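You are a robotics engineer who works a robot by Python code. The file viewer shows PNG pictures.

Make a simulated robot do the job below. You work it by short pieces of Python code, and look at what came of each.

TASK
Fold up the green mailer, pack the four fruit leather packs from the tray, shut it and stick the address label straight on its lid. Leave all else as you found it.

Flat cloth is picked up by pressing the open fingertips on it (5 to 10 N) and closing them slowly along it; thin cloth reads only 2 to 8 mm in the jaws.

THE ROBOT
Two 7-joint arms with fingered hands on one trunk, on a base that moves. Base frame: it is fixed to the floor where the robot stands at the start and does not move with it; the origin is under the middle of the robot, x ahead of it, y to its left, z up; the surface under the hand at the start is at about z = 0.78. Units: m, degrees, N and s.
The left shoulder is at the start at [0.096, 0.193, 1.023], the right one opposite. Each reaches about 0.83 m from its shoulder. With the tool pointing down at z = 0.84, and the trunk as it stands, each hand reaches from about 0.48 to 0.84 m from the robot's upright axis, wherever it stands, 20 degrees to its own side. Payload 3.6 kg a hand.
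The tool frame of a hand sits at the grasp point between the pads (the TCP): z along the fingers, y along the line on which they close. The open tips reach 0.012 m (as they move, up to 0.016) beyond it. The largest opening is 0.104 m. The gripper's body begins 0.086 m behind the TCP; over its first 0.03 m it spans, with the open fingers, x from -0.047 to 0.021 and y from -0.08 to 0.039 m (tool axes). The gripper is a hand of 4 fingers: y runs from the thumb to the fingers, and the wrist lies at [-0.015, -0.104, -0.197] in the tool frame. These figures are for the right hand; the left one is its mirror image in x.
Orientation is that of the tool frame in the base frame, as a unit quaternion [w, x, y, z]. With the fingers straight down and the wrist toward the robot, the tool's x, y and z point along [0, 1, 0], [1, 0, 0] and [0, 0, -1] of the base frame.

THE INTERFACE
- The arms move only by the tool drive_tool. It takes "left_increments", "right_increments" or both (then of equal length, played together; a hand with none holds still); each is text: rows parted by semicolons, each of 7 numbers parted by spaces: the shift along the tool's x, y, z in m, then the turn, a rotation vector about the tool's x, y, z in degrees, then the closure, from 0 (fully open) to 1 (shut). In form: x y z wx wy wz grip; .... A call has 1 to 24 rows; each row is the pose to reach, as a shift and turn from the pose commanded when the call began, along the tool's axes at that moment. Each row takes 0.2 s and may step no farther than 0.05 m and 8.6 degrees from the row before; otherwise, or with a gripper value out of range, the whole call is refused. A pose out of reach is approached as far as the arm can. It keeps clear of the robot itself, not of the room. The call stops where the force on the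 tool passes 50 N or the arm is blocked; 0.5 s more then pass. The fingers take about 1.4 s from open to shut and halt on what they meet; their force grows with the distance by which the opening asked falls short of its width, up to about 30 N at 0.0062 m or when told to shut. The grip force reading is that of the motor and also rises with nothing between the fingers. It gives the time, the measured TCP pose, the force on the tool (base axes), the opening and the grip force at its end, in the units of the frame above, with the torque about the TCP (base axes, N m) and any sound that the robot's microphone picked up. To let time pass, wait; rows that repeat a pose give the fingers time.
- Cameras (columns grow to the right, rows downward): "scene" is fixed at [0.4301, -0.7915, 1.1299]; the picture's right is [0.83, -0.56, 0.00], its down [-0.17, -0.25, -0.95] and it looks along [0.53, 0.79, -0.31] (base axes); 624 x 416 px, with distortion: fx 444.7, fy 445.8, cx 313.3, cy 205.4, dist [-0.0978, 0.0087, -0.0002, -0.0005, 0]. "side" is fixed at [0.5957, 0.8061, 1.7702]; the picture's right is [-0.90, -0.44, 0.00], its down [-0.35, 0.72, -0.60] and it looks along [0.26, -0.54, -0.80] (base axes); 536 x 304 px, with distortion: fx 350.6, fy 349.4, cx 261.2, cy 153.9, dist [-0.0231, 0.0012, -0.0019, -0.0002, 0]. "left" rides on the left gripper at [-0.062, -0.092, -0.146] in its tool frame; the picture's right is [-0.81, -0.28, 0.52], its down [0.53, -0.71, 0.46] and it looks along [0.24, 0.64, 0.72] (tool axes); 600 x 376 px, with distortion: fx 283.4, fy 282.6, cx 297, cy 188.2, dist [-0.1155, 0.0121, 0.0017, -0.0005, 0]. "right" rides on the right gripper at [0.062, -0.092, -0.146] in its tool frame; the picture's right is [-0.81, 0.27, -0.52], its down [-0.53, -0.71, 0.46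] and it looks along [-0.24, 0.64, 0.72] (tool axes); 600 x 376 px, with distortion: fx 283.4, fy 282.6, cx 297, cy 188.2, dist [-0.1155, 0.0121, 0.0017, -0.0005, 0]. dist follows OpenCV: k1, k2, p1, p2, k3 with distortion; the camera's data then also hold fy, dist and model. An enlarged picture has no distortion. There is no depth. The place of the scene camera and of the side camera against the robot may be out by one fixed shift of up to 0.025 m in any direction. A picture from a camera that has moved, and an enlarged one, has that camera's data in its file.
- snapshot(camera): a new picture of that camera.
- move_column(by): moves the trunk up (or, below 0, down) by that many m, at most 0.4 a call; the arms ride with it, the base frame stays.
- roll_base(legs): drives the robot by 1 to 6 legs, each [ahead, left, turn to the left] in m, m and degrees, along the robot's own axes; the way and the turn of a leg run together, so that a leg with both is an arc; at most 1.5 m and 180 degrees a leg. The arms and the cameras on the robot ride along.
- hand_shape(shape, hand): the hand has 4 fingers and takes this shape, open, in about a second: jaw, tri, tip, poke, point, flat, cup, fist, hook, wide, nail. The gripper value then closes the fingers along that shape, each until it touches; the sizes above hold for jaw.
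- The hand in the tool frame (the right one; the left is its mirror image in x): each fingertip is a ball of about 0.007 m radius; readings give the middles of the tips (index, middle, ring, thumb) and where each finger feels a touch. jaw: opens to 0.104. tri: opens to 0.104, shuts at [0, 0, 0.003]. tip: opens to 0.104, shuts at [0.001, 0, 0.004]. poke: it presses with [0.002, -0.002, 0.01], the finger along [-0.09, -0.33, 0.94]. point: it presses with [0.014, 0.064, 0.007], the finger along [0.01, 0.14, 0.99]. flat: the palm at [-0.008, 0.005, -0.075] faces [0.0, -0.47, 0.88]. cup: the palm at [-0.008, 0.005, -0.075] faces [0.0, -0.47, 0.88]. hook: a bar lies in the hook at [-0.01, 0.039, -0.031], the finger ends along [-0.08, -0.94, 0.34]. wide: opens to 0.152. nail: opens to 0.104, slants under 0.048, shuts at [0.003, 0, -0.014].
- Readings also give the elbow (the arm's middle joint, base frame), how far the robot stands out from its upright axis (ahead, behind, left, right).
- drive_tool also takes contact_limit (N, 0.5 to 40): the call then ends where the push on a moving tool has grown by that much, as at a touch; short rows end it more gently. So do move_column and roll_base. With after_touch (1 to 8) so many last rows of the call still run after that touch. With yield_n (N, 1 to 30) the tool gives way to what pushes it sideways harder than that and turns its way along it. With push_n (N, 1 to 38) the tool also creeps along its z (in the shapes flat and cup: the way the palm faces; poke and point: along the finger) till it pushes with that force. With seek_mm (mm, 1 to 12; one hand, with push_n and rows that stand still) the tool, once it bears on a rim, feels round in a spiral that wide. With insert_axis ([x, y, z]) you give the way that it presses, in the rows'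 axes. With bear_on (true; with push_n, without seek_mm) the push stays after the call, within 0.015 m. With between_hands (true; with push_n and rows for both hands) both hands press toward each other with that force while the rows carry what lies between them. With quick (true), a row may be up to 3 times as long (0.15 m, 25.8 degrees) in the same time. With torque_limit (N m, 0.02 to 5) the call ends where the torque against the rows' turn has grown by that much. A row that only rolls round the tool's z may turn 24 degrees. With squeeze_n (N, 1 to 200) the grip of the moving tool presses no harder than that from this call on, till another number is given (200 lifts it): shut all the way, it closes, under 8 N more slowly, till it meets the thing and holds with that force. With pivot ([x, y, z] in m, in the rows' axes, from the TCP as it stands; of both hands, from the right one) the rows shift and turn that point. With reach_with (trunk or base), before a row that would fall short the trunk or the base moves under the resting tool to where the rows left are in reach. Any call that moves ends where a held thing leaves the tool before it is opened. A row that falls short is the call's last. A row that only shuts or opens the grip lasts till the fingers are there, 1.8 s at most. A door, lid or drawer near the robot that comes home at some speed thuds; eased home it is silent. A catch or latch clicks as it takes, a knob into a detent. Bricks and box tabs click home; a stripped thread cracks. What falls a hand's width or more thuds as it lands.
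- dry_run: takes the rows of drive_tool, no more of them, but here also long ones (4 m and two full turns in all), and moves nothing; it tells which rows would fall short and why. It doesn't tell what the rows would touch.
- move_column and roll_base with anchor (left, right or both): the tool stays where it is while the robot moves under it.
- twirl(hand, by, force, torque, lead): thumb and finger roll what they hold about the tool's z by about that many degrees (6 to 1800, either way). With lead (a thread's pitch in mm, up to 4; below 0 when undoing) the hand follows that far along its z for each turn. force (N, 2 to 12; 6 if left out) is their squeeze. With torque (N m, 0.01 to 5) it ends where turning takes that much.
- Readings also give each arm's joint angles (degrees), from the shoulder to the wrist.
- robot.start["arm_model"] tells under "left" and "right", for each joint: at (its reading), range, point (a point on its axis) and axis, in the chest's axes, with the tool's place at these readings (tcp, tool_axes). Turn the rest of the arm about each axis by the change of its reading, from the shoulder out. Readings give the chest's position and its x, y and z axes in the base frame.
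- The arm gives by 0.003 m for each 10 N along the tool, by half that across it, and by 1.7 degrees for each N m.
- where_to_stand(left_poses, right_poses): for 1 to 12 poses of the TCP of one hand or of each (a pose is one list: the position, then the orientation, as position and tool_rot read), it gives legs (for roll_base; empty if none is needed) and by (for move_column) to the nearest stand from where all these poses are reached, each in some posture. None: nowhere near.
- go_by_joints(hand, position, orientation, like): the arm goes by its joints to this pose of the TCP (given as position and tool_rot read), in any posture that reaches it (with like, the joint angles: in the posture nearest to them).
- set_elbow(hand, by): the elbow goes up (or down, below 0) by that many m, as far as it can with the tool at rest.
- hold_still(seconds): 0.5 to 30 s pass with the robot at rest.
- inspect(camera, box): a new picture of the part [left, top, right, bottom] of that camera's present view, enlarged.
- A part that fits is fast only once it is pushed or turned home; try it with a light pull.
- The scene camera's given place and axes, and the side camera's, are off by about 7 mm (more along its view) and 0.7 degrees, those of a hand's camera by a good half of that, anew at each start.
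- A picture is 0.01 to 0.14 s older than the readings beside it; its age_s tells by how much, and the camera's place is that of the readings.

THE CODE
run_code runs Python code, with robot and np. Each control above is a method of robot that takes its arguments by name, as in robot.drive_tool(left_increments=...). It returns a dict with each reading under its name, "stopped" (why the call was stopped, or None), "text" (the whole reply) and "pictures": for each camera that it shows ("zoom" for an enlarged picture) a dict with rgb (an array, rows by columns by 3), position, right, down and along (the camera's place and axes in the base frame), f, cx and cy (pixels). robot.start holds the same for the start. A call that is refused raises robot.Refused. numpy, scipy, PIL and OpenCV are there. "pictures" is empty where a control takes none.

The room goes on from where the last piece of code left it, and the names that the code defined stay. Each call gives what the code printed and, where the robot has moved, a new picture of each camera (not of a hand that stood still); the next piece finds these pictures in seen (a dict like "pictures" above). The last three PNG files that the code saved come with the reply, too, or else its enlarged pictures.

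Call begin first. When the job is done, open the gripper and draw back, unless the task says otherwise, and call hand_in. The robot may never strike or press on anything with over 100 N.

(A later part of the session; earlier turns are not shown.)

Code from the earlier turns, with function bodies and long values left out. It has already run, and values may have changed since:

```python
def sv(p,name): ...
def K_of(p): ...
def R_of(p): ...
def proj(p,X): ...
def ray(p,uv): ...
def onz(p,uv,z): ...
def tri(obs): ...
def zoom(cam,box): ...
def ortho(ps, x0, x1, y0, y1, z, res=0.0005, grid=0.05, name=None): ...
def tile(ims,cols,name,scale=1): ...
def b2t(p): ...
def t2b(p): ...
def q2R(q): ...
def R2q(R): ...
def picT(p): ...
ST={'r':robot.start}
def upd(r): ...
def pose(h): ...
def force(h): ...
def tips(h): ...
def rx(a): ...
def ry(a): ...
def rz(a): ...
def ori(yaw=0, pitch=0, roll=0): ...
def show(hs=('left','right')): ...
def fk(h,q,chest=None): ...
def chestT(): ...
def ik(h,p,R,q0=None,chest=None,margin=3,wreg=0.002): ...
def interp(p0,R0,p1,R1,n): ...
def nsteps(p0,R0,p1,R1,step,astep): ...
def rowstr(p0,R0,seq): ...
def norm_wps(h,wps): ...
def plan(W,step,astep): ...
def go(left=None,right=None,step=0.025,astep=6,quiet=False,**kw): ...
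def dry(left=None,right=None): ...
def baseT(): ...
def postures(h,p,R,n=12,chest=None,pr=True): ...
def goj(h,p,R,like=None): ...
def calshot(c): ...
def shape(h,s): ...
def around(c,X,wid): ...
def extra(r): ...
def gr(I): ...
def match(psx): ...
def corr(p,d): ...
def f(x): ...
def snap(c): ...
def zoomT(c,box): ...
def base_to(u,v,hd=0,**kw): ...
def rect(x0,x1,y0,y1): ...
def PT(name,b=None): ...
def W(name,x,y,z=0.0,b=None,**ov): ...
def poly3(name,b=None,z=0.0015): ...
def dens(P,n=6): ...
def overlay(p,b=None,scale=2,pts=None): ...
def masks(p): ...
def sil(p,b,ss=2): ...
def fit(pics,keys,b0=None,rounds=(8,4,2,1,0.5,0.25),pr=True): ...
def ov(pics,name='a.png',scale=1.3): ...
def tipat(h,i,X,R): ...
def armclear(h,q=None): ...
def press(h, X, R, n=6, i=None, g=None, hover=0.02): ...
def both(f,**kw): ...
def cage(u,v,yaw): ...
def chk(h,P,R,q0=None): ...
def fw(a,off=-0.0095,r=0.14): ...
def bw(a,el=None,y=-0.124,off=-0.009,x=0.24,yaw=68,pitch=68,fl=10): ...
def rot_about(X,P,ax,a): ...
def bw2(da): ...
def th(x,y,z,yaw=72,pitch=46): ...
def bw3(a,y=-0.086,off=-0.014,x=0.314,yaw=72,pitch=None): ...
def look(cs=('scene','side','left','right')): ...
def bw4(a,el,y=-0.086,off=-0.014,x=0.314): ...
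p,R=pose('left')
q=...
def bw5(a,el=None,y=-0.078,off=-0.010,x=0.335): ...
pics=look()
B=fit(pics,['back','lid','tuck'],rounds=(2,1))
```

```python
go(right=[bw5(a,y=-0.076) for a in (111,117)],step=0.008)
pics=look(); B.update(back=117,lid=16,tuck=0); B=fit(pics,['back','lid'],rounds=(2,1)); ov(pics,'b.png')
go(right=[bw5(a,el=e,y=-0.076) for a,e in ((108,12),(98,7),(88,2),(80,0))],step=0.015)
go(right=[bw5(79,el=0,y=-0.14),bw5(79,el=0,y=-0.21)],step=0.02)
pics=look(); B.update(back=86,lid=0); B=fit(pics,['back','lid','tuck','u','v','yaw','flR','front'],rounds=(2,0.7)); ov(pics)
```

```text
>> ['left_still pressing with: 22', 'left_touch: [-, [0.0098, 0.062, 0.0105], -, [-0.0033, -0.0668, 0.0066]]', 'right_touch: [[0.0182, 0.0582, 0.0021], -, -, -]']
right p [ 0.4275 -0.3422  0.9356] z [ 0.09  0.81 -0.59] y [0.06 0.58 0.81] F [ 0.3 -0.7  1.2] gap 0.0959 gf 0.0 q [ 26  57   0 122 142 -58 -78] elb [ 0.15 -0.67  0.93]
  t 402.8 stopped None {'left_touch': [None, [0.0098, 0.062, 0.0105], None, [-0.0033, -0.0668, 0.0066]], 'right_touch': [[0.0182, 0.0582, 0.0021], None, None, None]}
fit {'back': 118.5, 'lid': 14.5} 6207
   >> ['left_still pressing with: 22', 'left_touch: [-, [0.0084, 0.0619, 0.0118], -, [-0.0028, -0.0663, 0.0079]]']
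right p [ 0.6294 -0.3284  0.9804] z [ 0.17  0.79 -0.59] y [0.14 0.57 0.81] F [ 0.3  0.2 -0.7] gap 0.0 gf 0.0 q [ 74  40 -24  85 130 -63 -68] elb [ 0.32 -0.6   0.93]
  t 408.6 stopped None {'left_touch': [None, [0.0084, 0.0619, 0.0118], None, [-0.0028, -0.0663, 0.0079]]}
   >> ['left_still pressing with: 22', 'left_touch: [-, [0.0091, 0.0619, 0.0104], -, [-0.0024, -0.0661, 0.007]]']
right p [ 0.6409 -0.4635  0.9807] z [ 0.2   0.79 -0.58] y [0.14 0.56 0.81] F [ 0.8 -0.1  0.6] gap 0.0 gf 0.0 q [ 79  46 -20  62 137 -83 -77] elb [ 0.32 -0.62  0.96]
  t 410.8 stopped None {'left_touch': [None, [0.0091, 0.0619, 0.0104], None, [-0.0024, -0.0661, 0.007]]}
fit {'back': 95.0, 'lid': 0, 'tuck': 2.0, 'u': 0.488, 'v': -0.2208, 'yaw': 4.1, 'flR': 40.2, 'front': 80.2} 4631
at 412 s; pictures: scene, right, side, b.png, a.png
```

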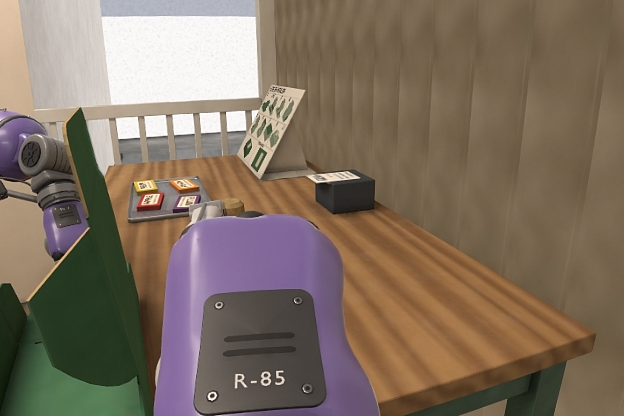

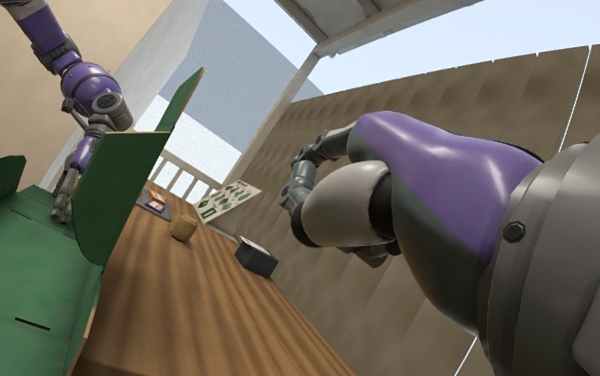

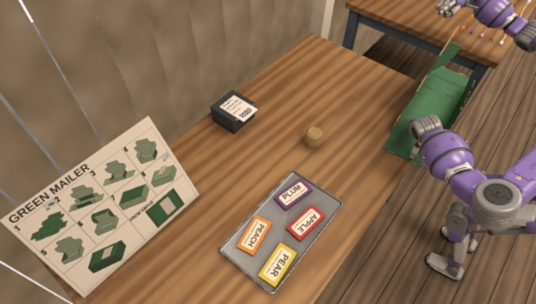

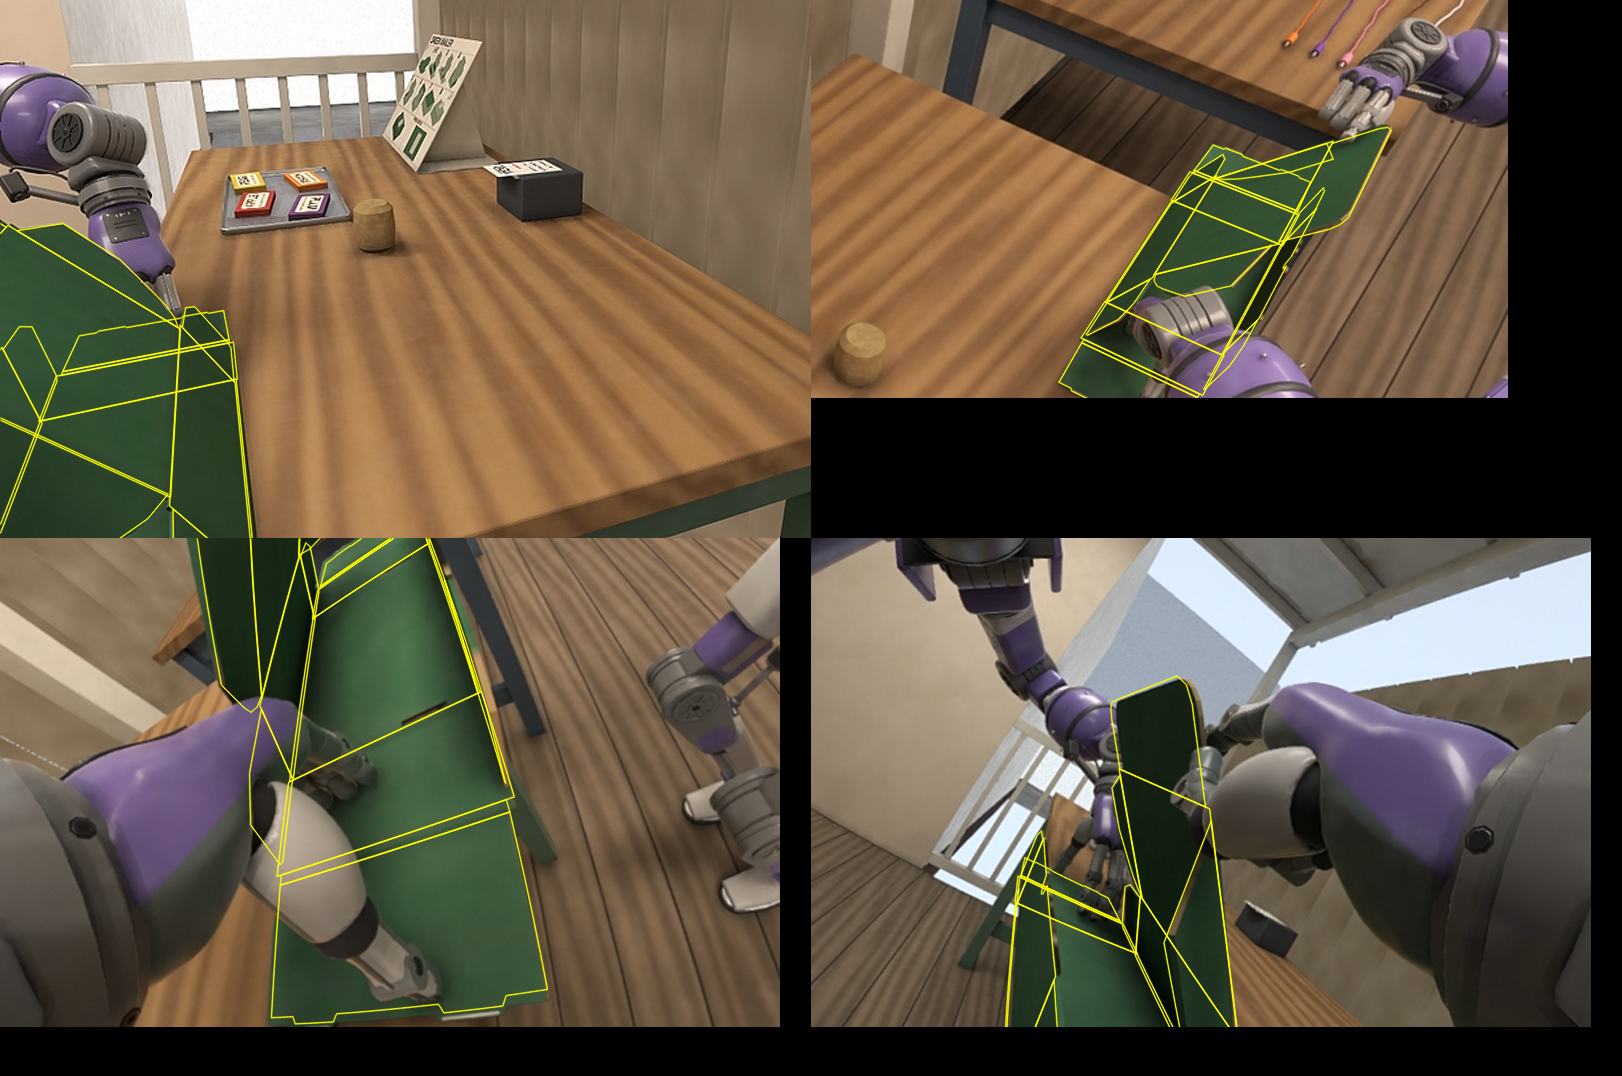

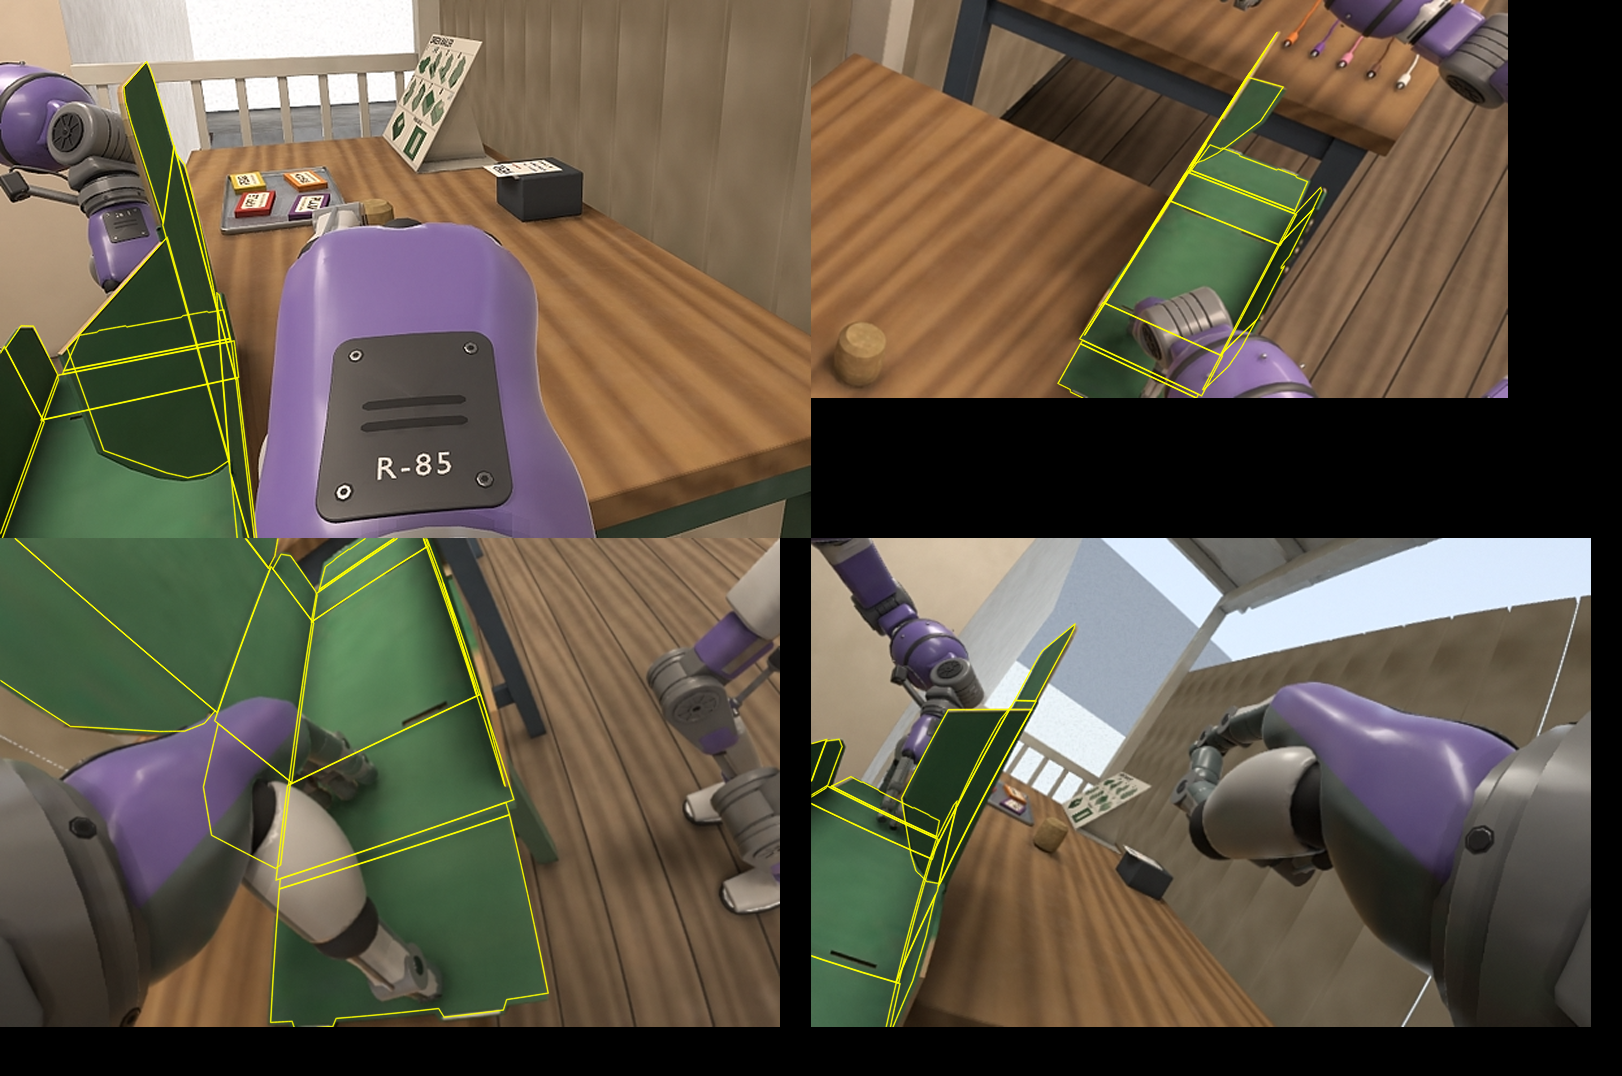

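```python
def bk(a,el,y=-0.055,off=0.009,x=0.335,yaw=38,pitch=45):
    X=W('lid',x,y,off,back=a,lid=el); R=rz(B['yaw'])@ori(yaw,pitch)
    return (tipat('right',0,X,R),R)
P,R=bk(95,0,off=0.04)
go(right=[([0.52,-0.49,1.02],ori(65,50)),(P+[-0.02,-0.10,0.02],R),(P,R)]); print(armclear('right'))
go(right=[bk(a,e) for a,e in ((95,0),(87,-5),(79,-10),(71,-14),(63,-16))],step=0.012)
pics=look(); B.update(back=63,lid=-16,tuck=0); B=fit(pics,['back','lid'],rounds=(2,1)); ov(pics,'b.png')
go(right=[bk(a,e) for a,e in ((71,-11),(79,-6),(87,-1),(96,0),(100,2))],step=0.018)
pics=look(); B.update(back=88,lid=0); B=fit(pics,['back','lid','tuck','u','v','yaw'],rounds=(2,0.7)); ov(pics)
```

```text
>> ['left_still pressing with: 22', 'left_touch: [-, [0.0092, 0.0615, 0.0106], -, [-0.003, -0.0658, 0.0075]]', 'right hand out of reach, approached as far as the arm can: row 11 (row 11: joint 4 at its end (1 is at the shoulder); short by 0.02 m and 1.0 degrees)']
   SHORT
right p [ 0.467  -0.4131  1.0086] z [ 0.52  0.48 -0.71] y [0.52 0.48 0.7 ] F [-0.6 -0.   0.4] gap 0.0 gf 0.1 q [ -5  60  45 144 100 -31 -21] elb [ 0.08 -0.69  0.98]
  t 416.2 stopped short {'left_touch': [None, [0.0092, 0.0615, 0.0106], None, [-0.003, -0.0658, 0.0075]]}
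{'elbow': ([0.07, -0.69], 0.146), 'fore': ([0.21, -0.64], 0.178), 'wrist': ([0.32, -0.57], 0.241), 'w2': ([0.36, -0.53], 0.238), 'cam': ([0.3, -0.48], 0.243)}
   >> ['left_still pressing with: 22', 'left_touch: [-, [0.0086, 0.0606, 0.0109], -, [-0.0033, -0.0657, 0.0065]]', 'right hand out of reach, approached as far as the arm can: row 2 (row 2: joint 4 at its end (1 is at the shoulder); short by 0.012 m and 0.0 degrees)']
   SHORT
right p [ 0.4733 -0.4043  1.0063] z [ 0.52  0.48 -0.71] y [0.52 0.49 0.7 ] F [ 0.1  0.1 -0.1] gap 0.0 gf 0.1 q [ -5  63  43 144  97 -27 -18] elb [ 0.09 -0.69  0.99]
  t 417.2 stopped short {'left_touch': [None, [0.0086, 0.0606, 0.0109], None, [-0.0033, -0.0657, 0.0065]]}
fit {'back': 105.0, 'lid': -13.0} 8923
   >> ['left_still pressing with: 22', 'left_touch: [-, [0.0091, 0.0626, 0.0111], -, [-0.0027, -0.0659, 0.0064]]', 'right_touch: [-, -, -, [0.0214, -0.0133, -0.0423]]', 'right hand out of reach, approached as far as the arm can: row 21 (row 21: joint 4 at its end (1 is at the shoulder); short by 0.009 m and 0.0 degrees)']
   SHORT
right p [ 0.5203 -0.3124  0.9887] z [ 0.53  0.48 -0.7 ] y [0.52 0.47 0.71] F [ 0.2 -0.  -0.1] gap 0.0 gf 0.1 q [ 46  65 -16 144  42 -31  30] elb [ 0.2  -0.69  0.97]
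  t 424.6 stopped short {'left_touch': [None, [0.0091, 0.0626, 0.0111], None, [-0.0027, -0.0659, 0.0064]], 'right_touch': [None, None, None, [0.0214, -0.0133, -0.0423]]}
fit {'back': 112.0, 'lid': 2.0, 'tuck': -3.9, 'u': 0.4866, 'v': -0.2195, 'yaw': 3.5} 4859
at 425 s; pictures: scene, right, side, b.png, a.png
```

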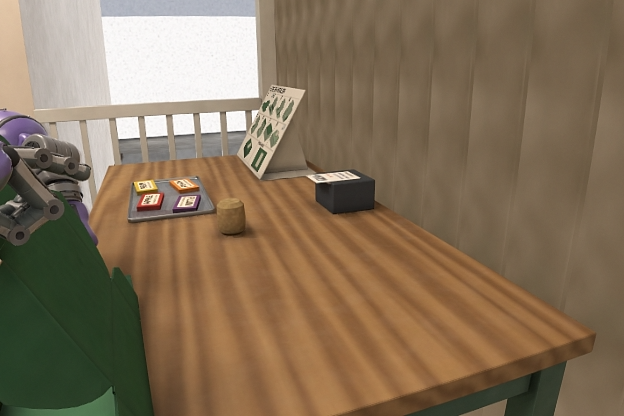

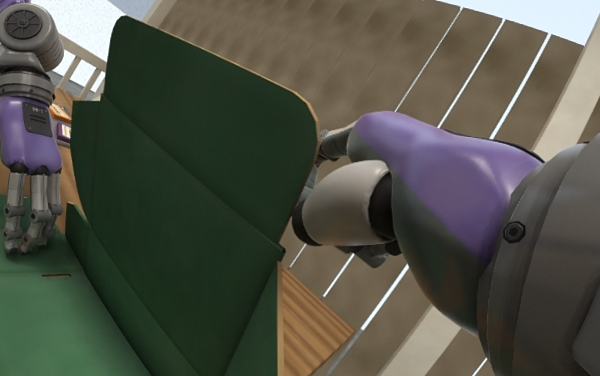

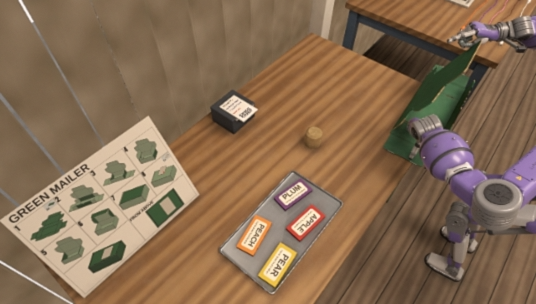

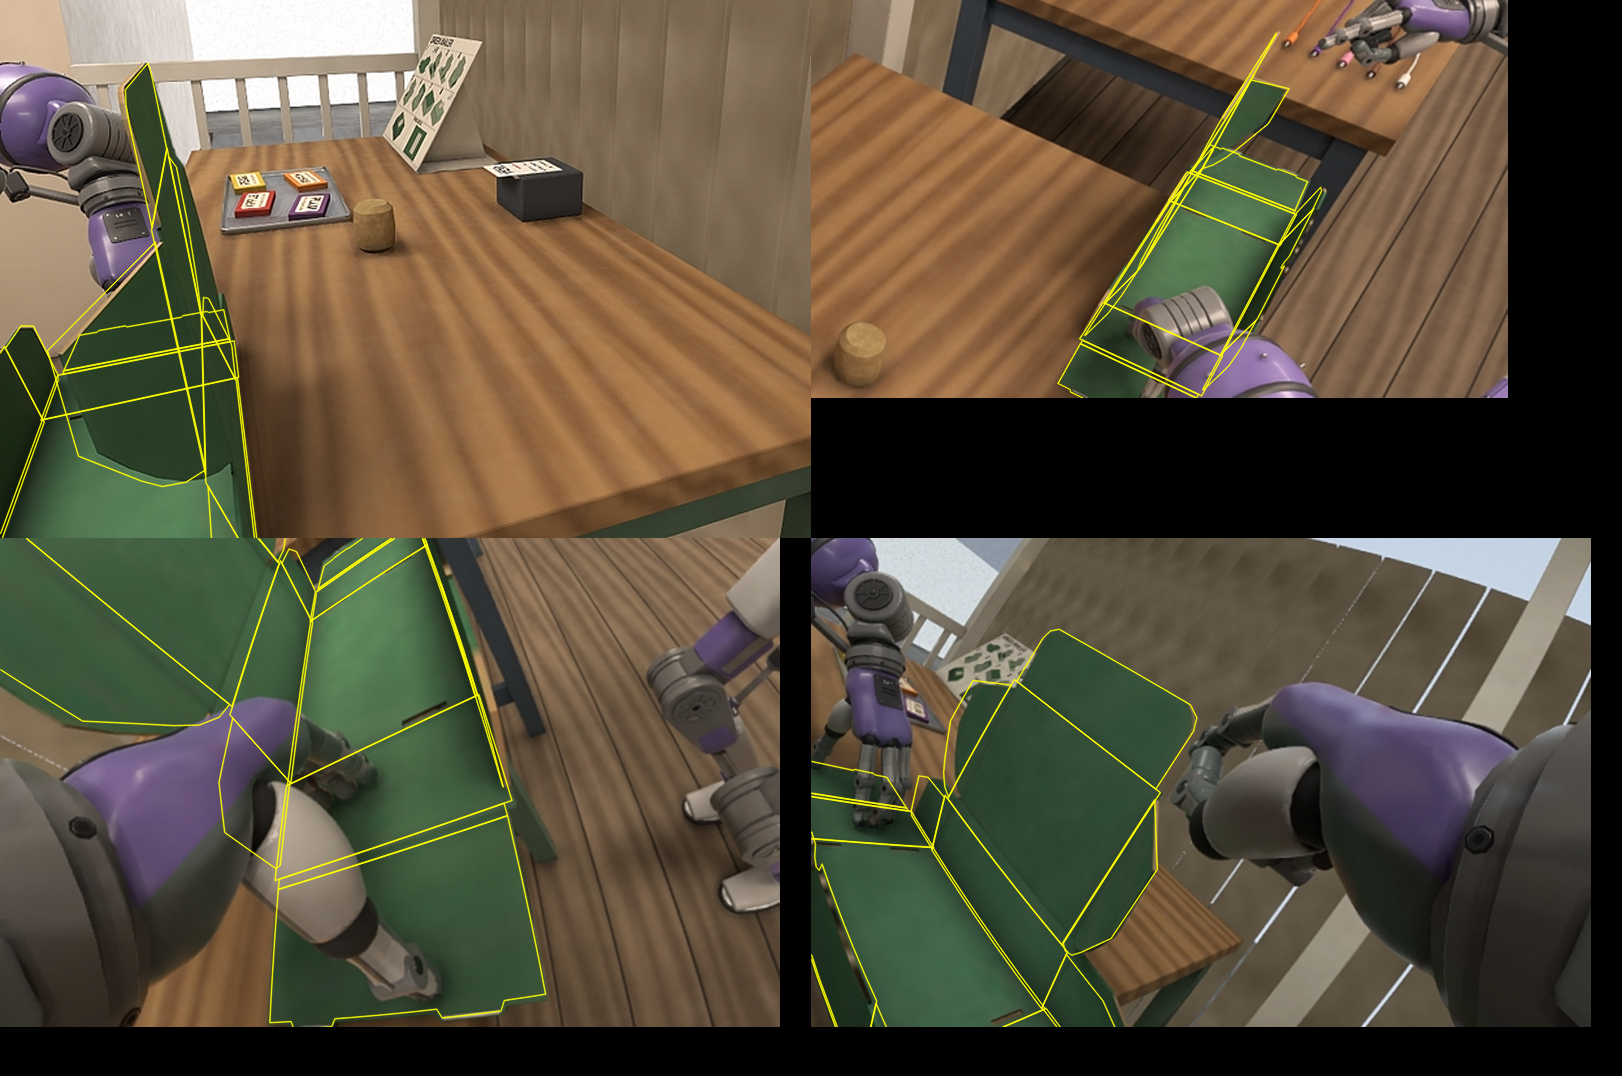

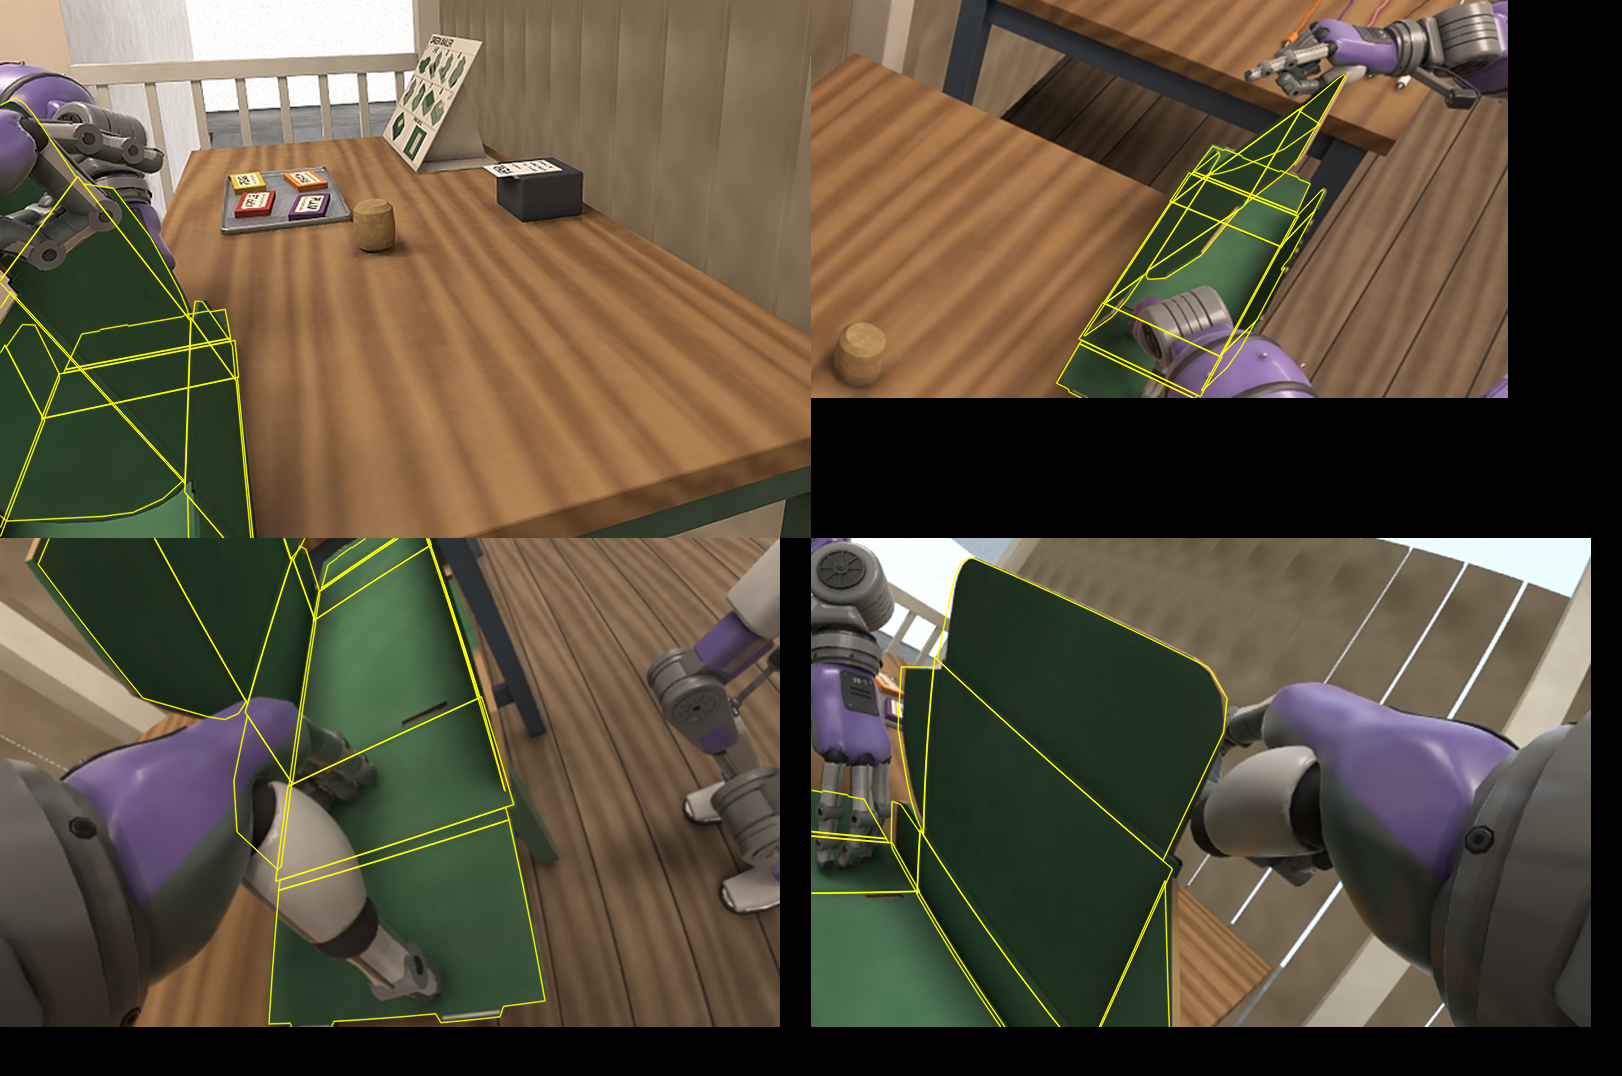

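```python
p,R=pose('right')
go(right=[(p+[0.05,-0.02,0],R),(p+[0.09,-0.09,0.0],R)],step=0.015)
r=dry(right=[([0.40,-0.38,1.0],R)]); print(r.keys())
r=dry(right=[([0.62,-0.42,1.0],R)])
```

```text
>> ['left_still pressing with: 22', 'left_touch: [-, [0.0079, 0.0622, 0.0121], -, [-0.0028, -0.066, 0.0067]]']
right p [ 0.6112 -0.4035  0.9908] z [ 0.53  0.48 -0.7 ] y [0.52 0.47 0.71] F [-0.4  0.4  0.4] gap 0.0 gf 0.0 q [ 65  75 -33 118 103 -15 -24] elb [ 0.22 -0.7   1.03]
  t 429.9 stopped None {'left_touch': [None, [0.0079, 0.0622, 0.0121], None, [-0.0028, -0.066, 0.0067]]}
right hand would fall short: row 1 (row 1: joint 4 at its end (1 is at the shoulder); short by 0.086 m and 0.0 degrees; the last pose is in reach with the trunk moved by 0.15 m; with reach_with the robot looks for a place from which the rows are in reach)
right fingertips at the last pose, as now bent (base frame): [[0.331, -0.43, 1.045], [0.262, -0.493, 1.035], [0.265, -0.51, 1.039], [0.292, -0.446, 1.042]]
dict_keys(['stopped', 'text', 'right hand would fall short', 'right fingertips at the last pose, as now bent (base frame)', 'pictures'])
every row is in reach
right fingertips at the last pose, as now bent (base frame): [[0.535, -0.52, 1.044], [0.466, -0.584, 1.034], [0.47, -0.6, 1.038], [0.496, -0.537, 1.041]]
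at 430 s; pictures: scene, right, side
```

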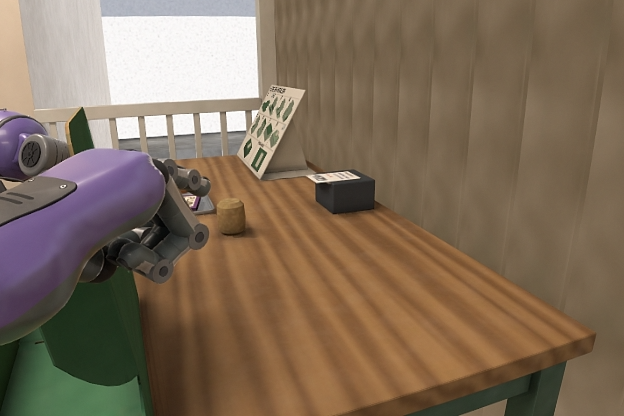

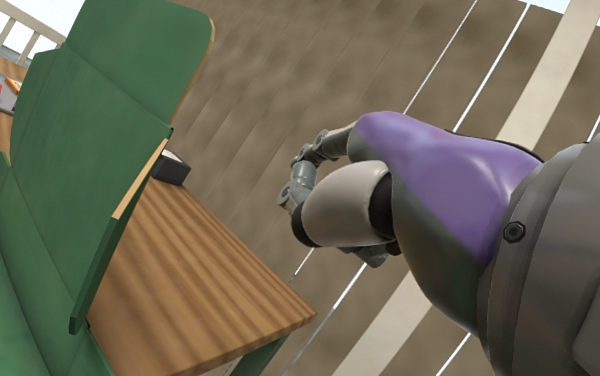

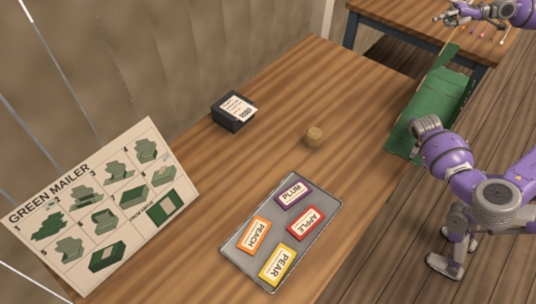

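```python
class Abort(Exception): pass
_go=go
def go(left=None,right=None,check=True,soft=False,**kw):
    Wp={h:w for h,w in (('left',left),('right',right)) if w is not None}
    if check:
        N={h:norm_wps(h,Wp[h]) for h in Wp}; n=max(len(v) for v in N.values())
        for h in N: N[h]+=[N[h][-1]]*(n-len(N[h]))
        r=robot.dry_run(**{h+'_increments':rowstr(*pose(h),N[h][:24]) for h in N})
        if 'every row is in reach' not in r['text']: raise Abort(r['text'][:600])
    r=_go(left=left,right=right,**kw)
    if r['stopped'] and not soft and ('contact_limit' not in kw or r['stopped']=='short'): raise Abort(str(r['stopped']))
    return r
_ex2=extra
def extra(r): return [l for l in _ex2(r) if 'still pressing' not in l and '_touch' not in l]
def show(hs=('left','right')):
    r=ST['r']
    for h in hs:
        p,R=pose(h)
        t=r.get(h+'_touch'); t='' if t is None else {n:np.round(x,3).tolist() for n,x in zip('imrt',t) if x is not None}
        print(h,'p',p,'z',np.round(R[:,2],2),'F',np.round(force(h),1),'gap',r[h+'_finger_gap'],'gf',r[h+'_grip_force'],'q',np.round(r[h+'_joint angles']).astype(int), 'elb',np.round(b2t(r[h+'_elbow']),2),t)
p,R=pose('left'); go(left=(p+[0,0,0.012],R),quiet=True,soft=True)
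base_to(-0.06,-0.20,0,anchor='both')
pics=look(); B.update(back=95,lid=0,tuck=0); B=fit(pics,['back','lid','tuck','u','v','yaw'],rounds=(2,0.7))
press('left',W('base',-0.01,0.215,0.0135),ori(-72,1.5),n=20,hover=0.012)
P,R=bk(B['back'],0,off=0.035,yaw=42)
go(right=[([0.50,-0.42,1.0],R),(P+[-0.01,-0.09,0.0],R),(P,R)]); print(armclear('right'))
go(right=[bk(a,e,yaw=42) for a,e in ((95,0),(87,-5),(79,-10),(71,-14),(63,-16))],step=0.012)
pics=look(); B.update(back=63,lid=-16,tuck=0); B=fit(pics,['back','lid'],rounds=(2,1)); ov(pics,'b.png')
go(right=[bk(a,e,yaw=42) for a,e in ((71,-11),(79,-6),(87,-1),(96,0),(100,2))],step=0.018)
pics=look(); B.update(back=88,lid=0); B=fit(pics,['back','lid','tuck','u','v','yaw'],rounds=(2,0.7)); ov(pics)
```

```text
base [-0.0513 -0.2018 -0.2   ] None []
fit {'back': 95, 'lid': 0, 'tuck': 3.0, 'u': 0.4866, 'v': -0.2215, 'yaw': 3.5} 6313
   STOPPED stopped in row 8 (left hand): the force on the tool changed by as much as was asked; the commanded pose now lies on the row's line, as far along as the tool got
left p [ 0.4635 -0.0064  0.7925] z [ 0.02 -0.03 -1.  ] F [-3.4  3.9 21.2] gap 0.095 gf 0.0 q [ 83  56 -56  96  96 -61 -45] elb [0.18 0.24 0.99] {'m': [0.008, 0.061, 0.012], 't': [-0.002, -0.065, 0.007]}
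right p [ 0.4897 -0.3166  0.9889] z [ 0.49  0.51 -0.71] F [ 0.  -0.1 -0.7] gap 0.0 gf 0.1 q [ 73  65 -40 122  71 -20   4] elb [ 0.14 -0.67  1.  ] 
{'elbow': ([0.14, -0.67], 0.166), 'fore': ([0.26, -0.58], 0.176), 'wrist': ([0.35, -0.48], 0.22), 'w2': ([0.39, -0.44], 0.218), 'cam': ([0.33, -0.39], 0.223)}
right p [ 0.6979 -0.3048  0.944 ] z [ 0.5   0.5  -0.71] F [-0.7  0.4  0. ] gap 0.0961 gf 0.1 q [ 90  27 -38  60 105 -37 -56] elb [ 0.28 -0.52  0.97] 
fit {'back': 63, 'lid': -14.5} 11084
right p [ 0.4896 -0.3157  0.9855] z [ 0.5   0.5  -0.71] F [-0.5  0.3  0.7] gap 0.0 gf 0.0 q [ 73  65 -42 123  69 -20   6] elb [ 0.14 -0.67  1.  ] 
fit {'back': 58.0, 'lid': -1.0, 'tuck': 1.2, 'u': 0.4873, 'v': -0.2195, 'yaw': 3.7} 6624
at 455 s; pictures: scene, right, side, b.png, a.png
```

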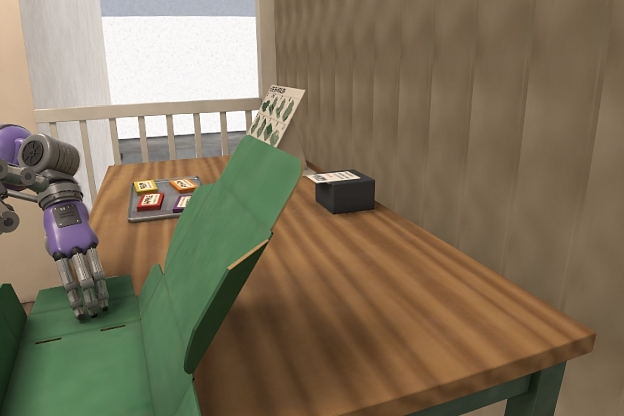

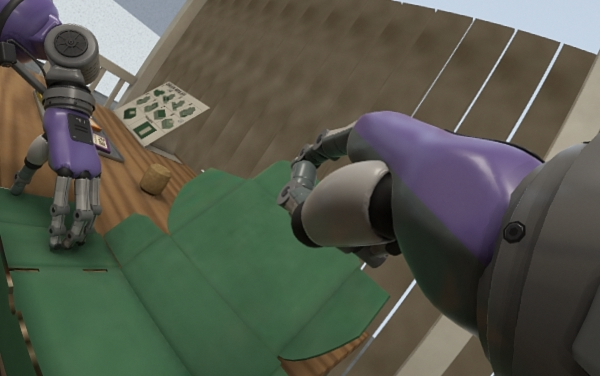

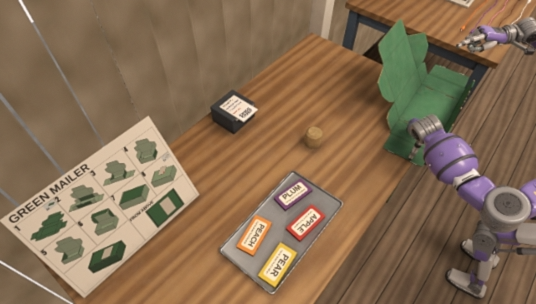

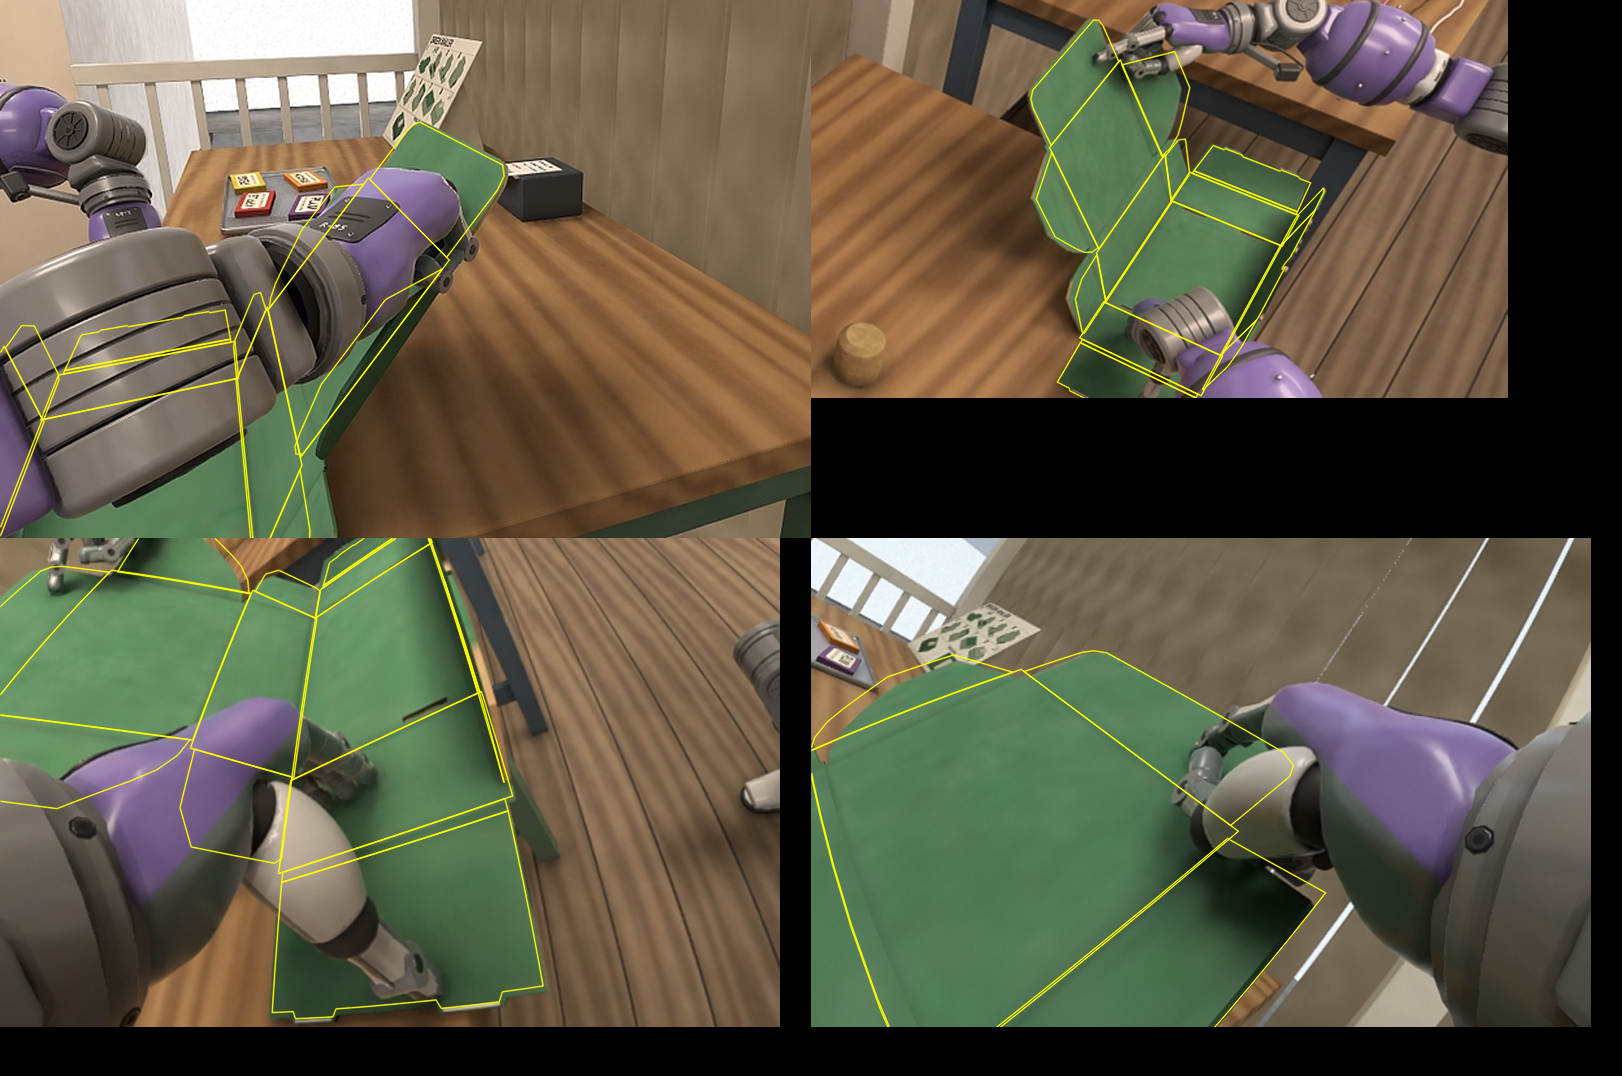

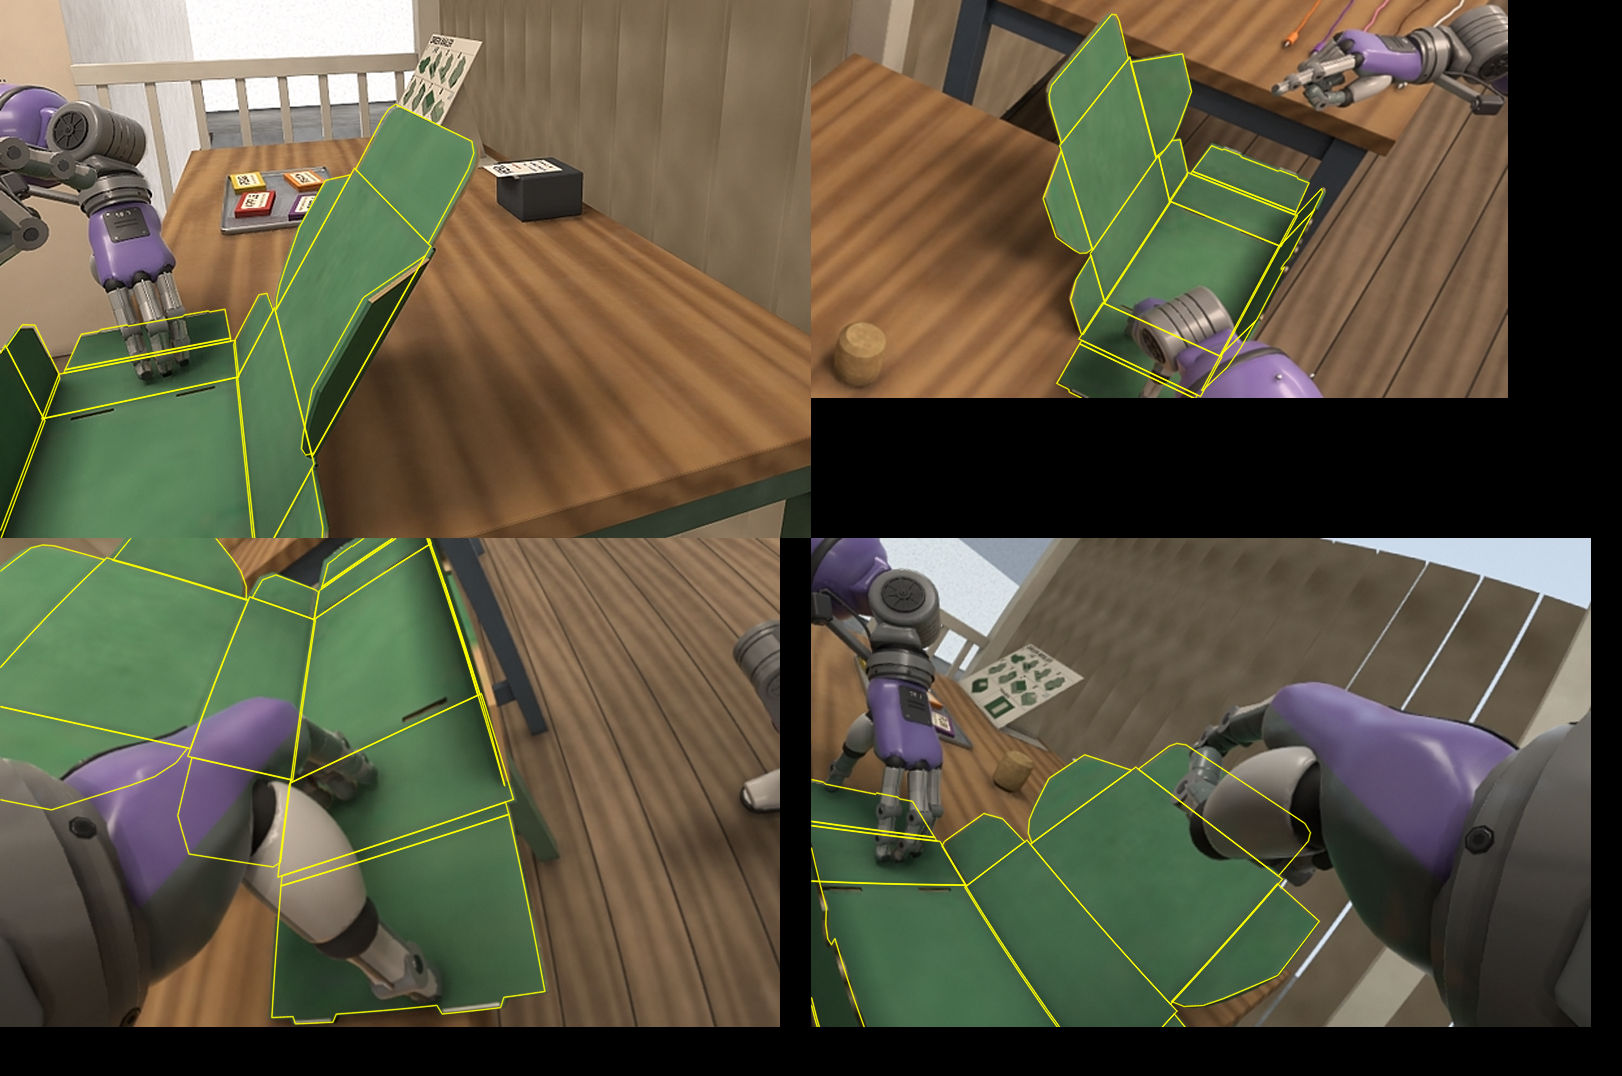

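```python
p,R=pose('left'); go(left=(p+[0,0,0.012],R),right=([0.55,-0.45,0.99],ori(60,52)),quiet=True,soft=True)
base_to(0.07,-0.21,0,anchor='left')
press('left',W('base',-0.01,0.215,0.0135),ori(-72,1.5),n=20,hover=0.012)
def bw5(a,el=None,y=-0.076,off=-0.010,x=0.335):
    el=np.clip((a-58)/28,0,1)*15 if el is None else el
    X=W('lid',x,y,off,back=a,lid=el); R=rz(B['yaw'])@ori(np.interp(a,[55,110],[66,80]),54)
    return (tipat('right',0,X,R),R)
go(right=[bw5(56,y=-0.18),bw5(53,y=-0.13),bw5(53)],step=0.015)
go(right=[bw5(a) for a in (60,68,76,84,92,100,106,109)],step=0.012)
pics=look(); B.update(back=110,lid=14,tuck=0); B=fit(pics,['back','lid'],rounds=(2,1)); ov(pics,'b.png')
go(right=[bw5(a,el=e) for a,e in ((100,11),(90,6),(80,1),(74,0))],step=0.015)
pics=look(); B.update(back=84,lid=0); B=fit(pics,['back','lid'],rounds=(2,0.7)); ov(pics)
```

```text
base [ 0.0661 -0.2087 -0.2   ] None []
   STOPPED stopped in row 6 (left hand): the force on the tool changed by as much as was asked; the commanded pose now lies on the row's line, as far along as the tool got
left p [ 0.464  -0.0062  0.7916] z [ 0.02 -0.03 -1.  ] F [-2.1  0.6 19.4] gap 0.101 gf 0.1 q [ 69  76 -54 122  94 -49 -38] elb [0.22 0.28 1.04] {'m': [0.008, 0.06, 0.011], 't': [0.0, -0.061, 0.006]}
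right p [ 0.7336 -0.318   0.9312] z [ 0.28  0.76 -0.59] F [ 0.8 -0.2  0.3] gap 0.0 gf 0.1 q [ 85  28 -30  55 128 -65 -82] elb [ 0.38 -0.54  0.95] 
right p [ 0.4634 -0.3341  0.9591] z [ 0.1   0.8  -0.59] F [ 0.8  0.7 -0.1] gap 0.0962 gf 0.1 q [ 38  58  -7 118 144 -56 -75] elb [ 0.19 -0.67  0.94] {'i': [0.019, 0.059, 0.001]}
fit {'back': 110, 'lid': 14} 6949
right p [ 0.6541 -0.3253  0.9738] z [ 0.21  0.78 -0.59] F [ 0.6 -0.2 -0.2] gap 0.0962 gf 0.0 q [ 76  40 -27  80 131 -62 -71] elb [ 0.34 -0.59  0.94] 
fit {'back': 84, 'lid': 0} 8888
at 483 s; pictures: scene, right, side, b.png, a.png
```

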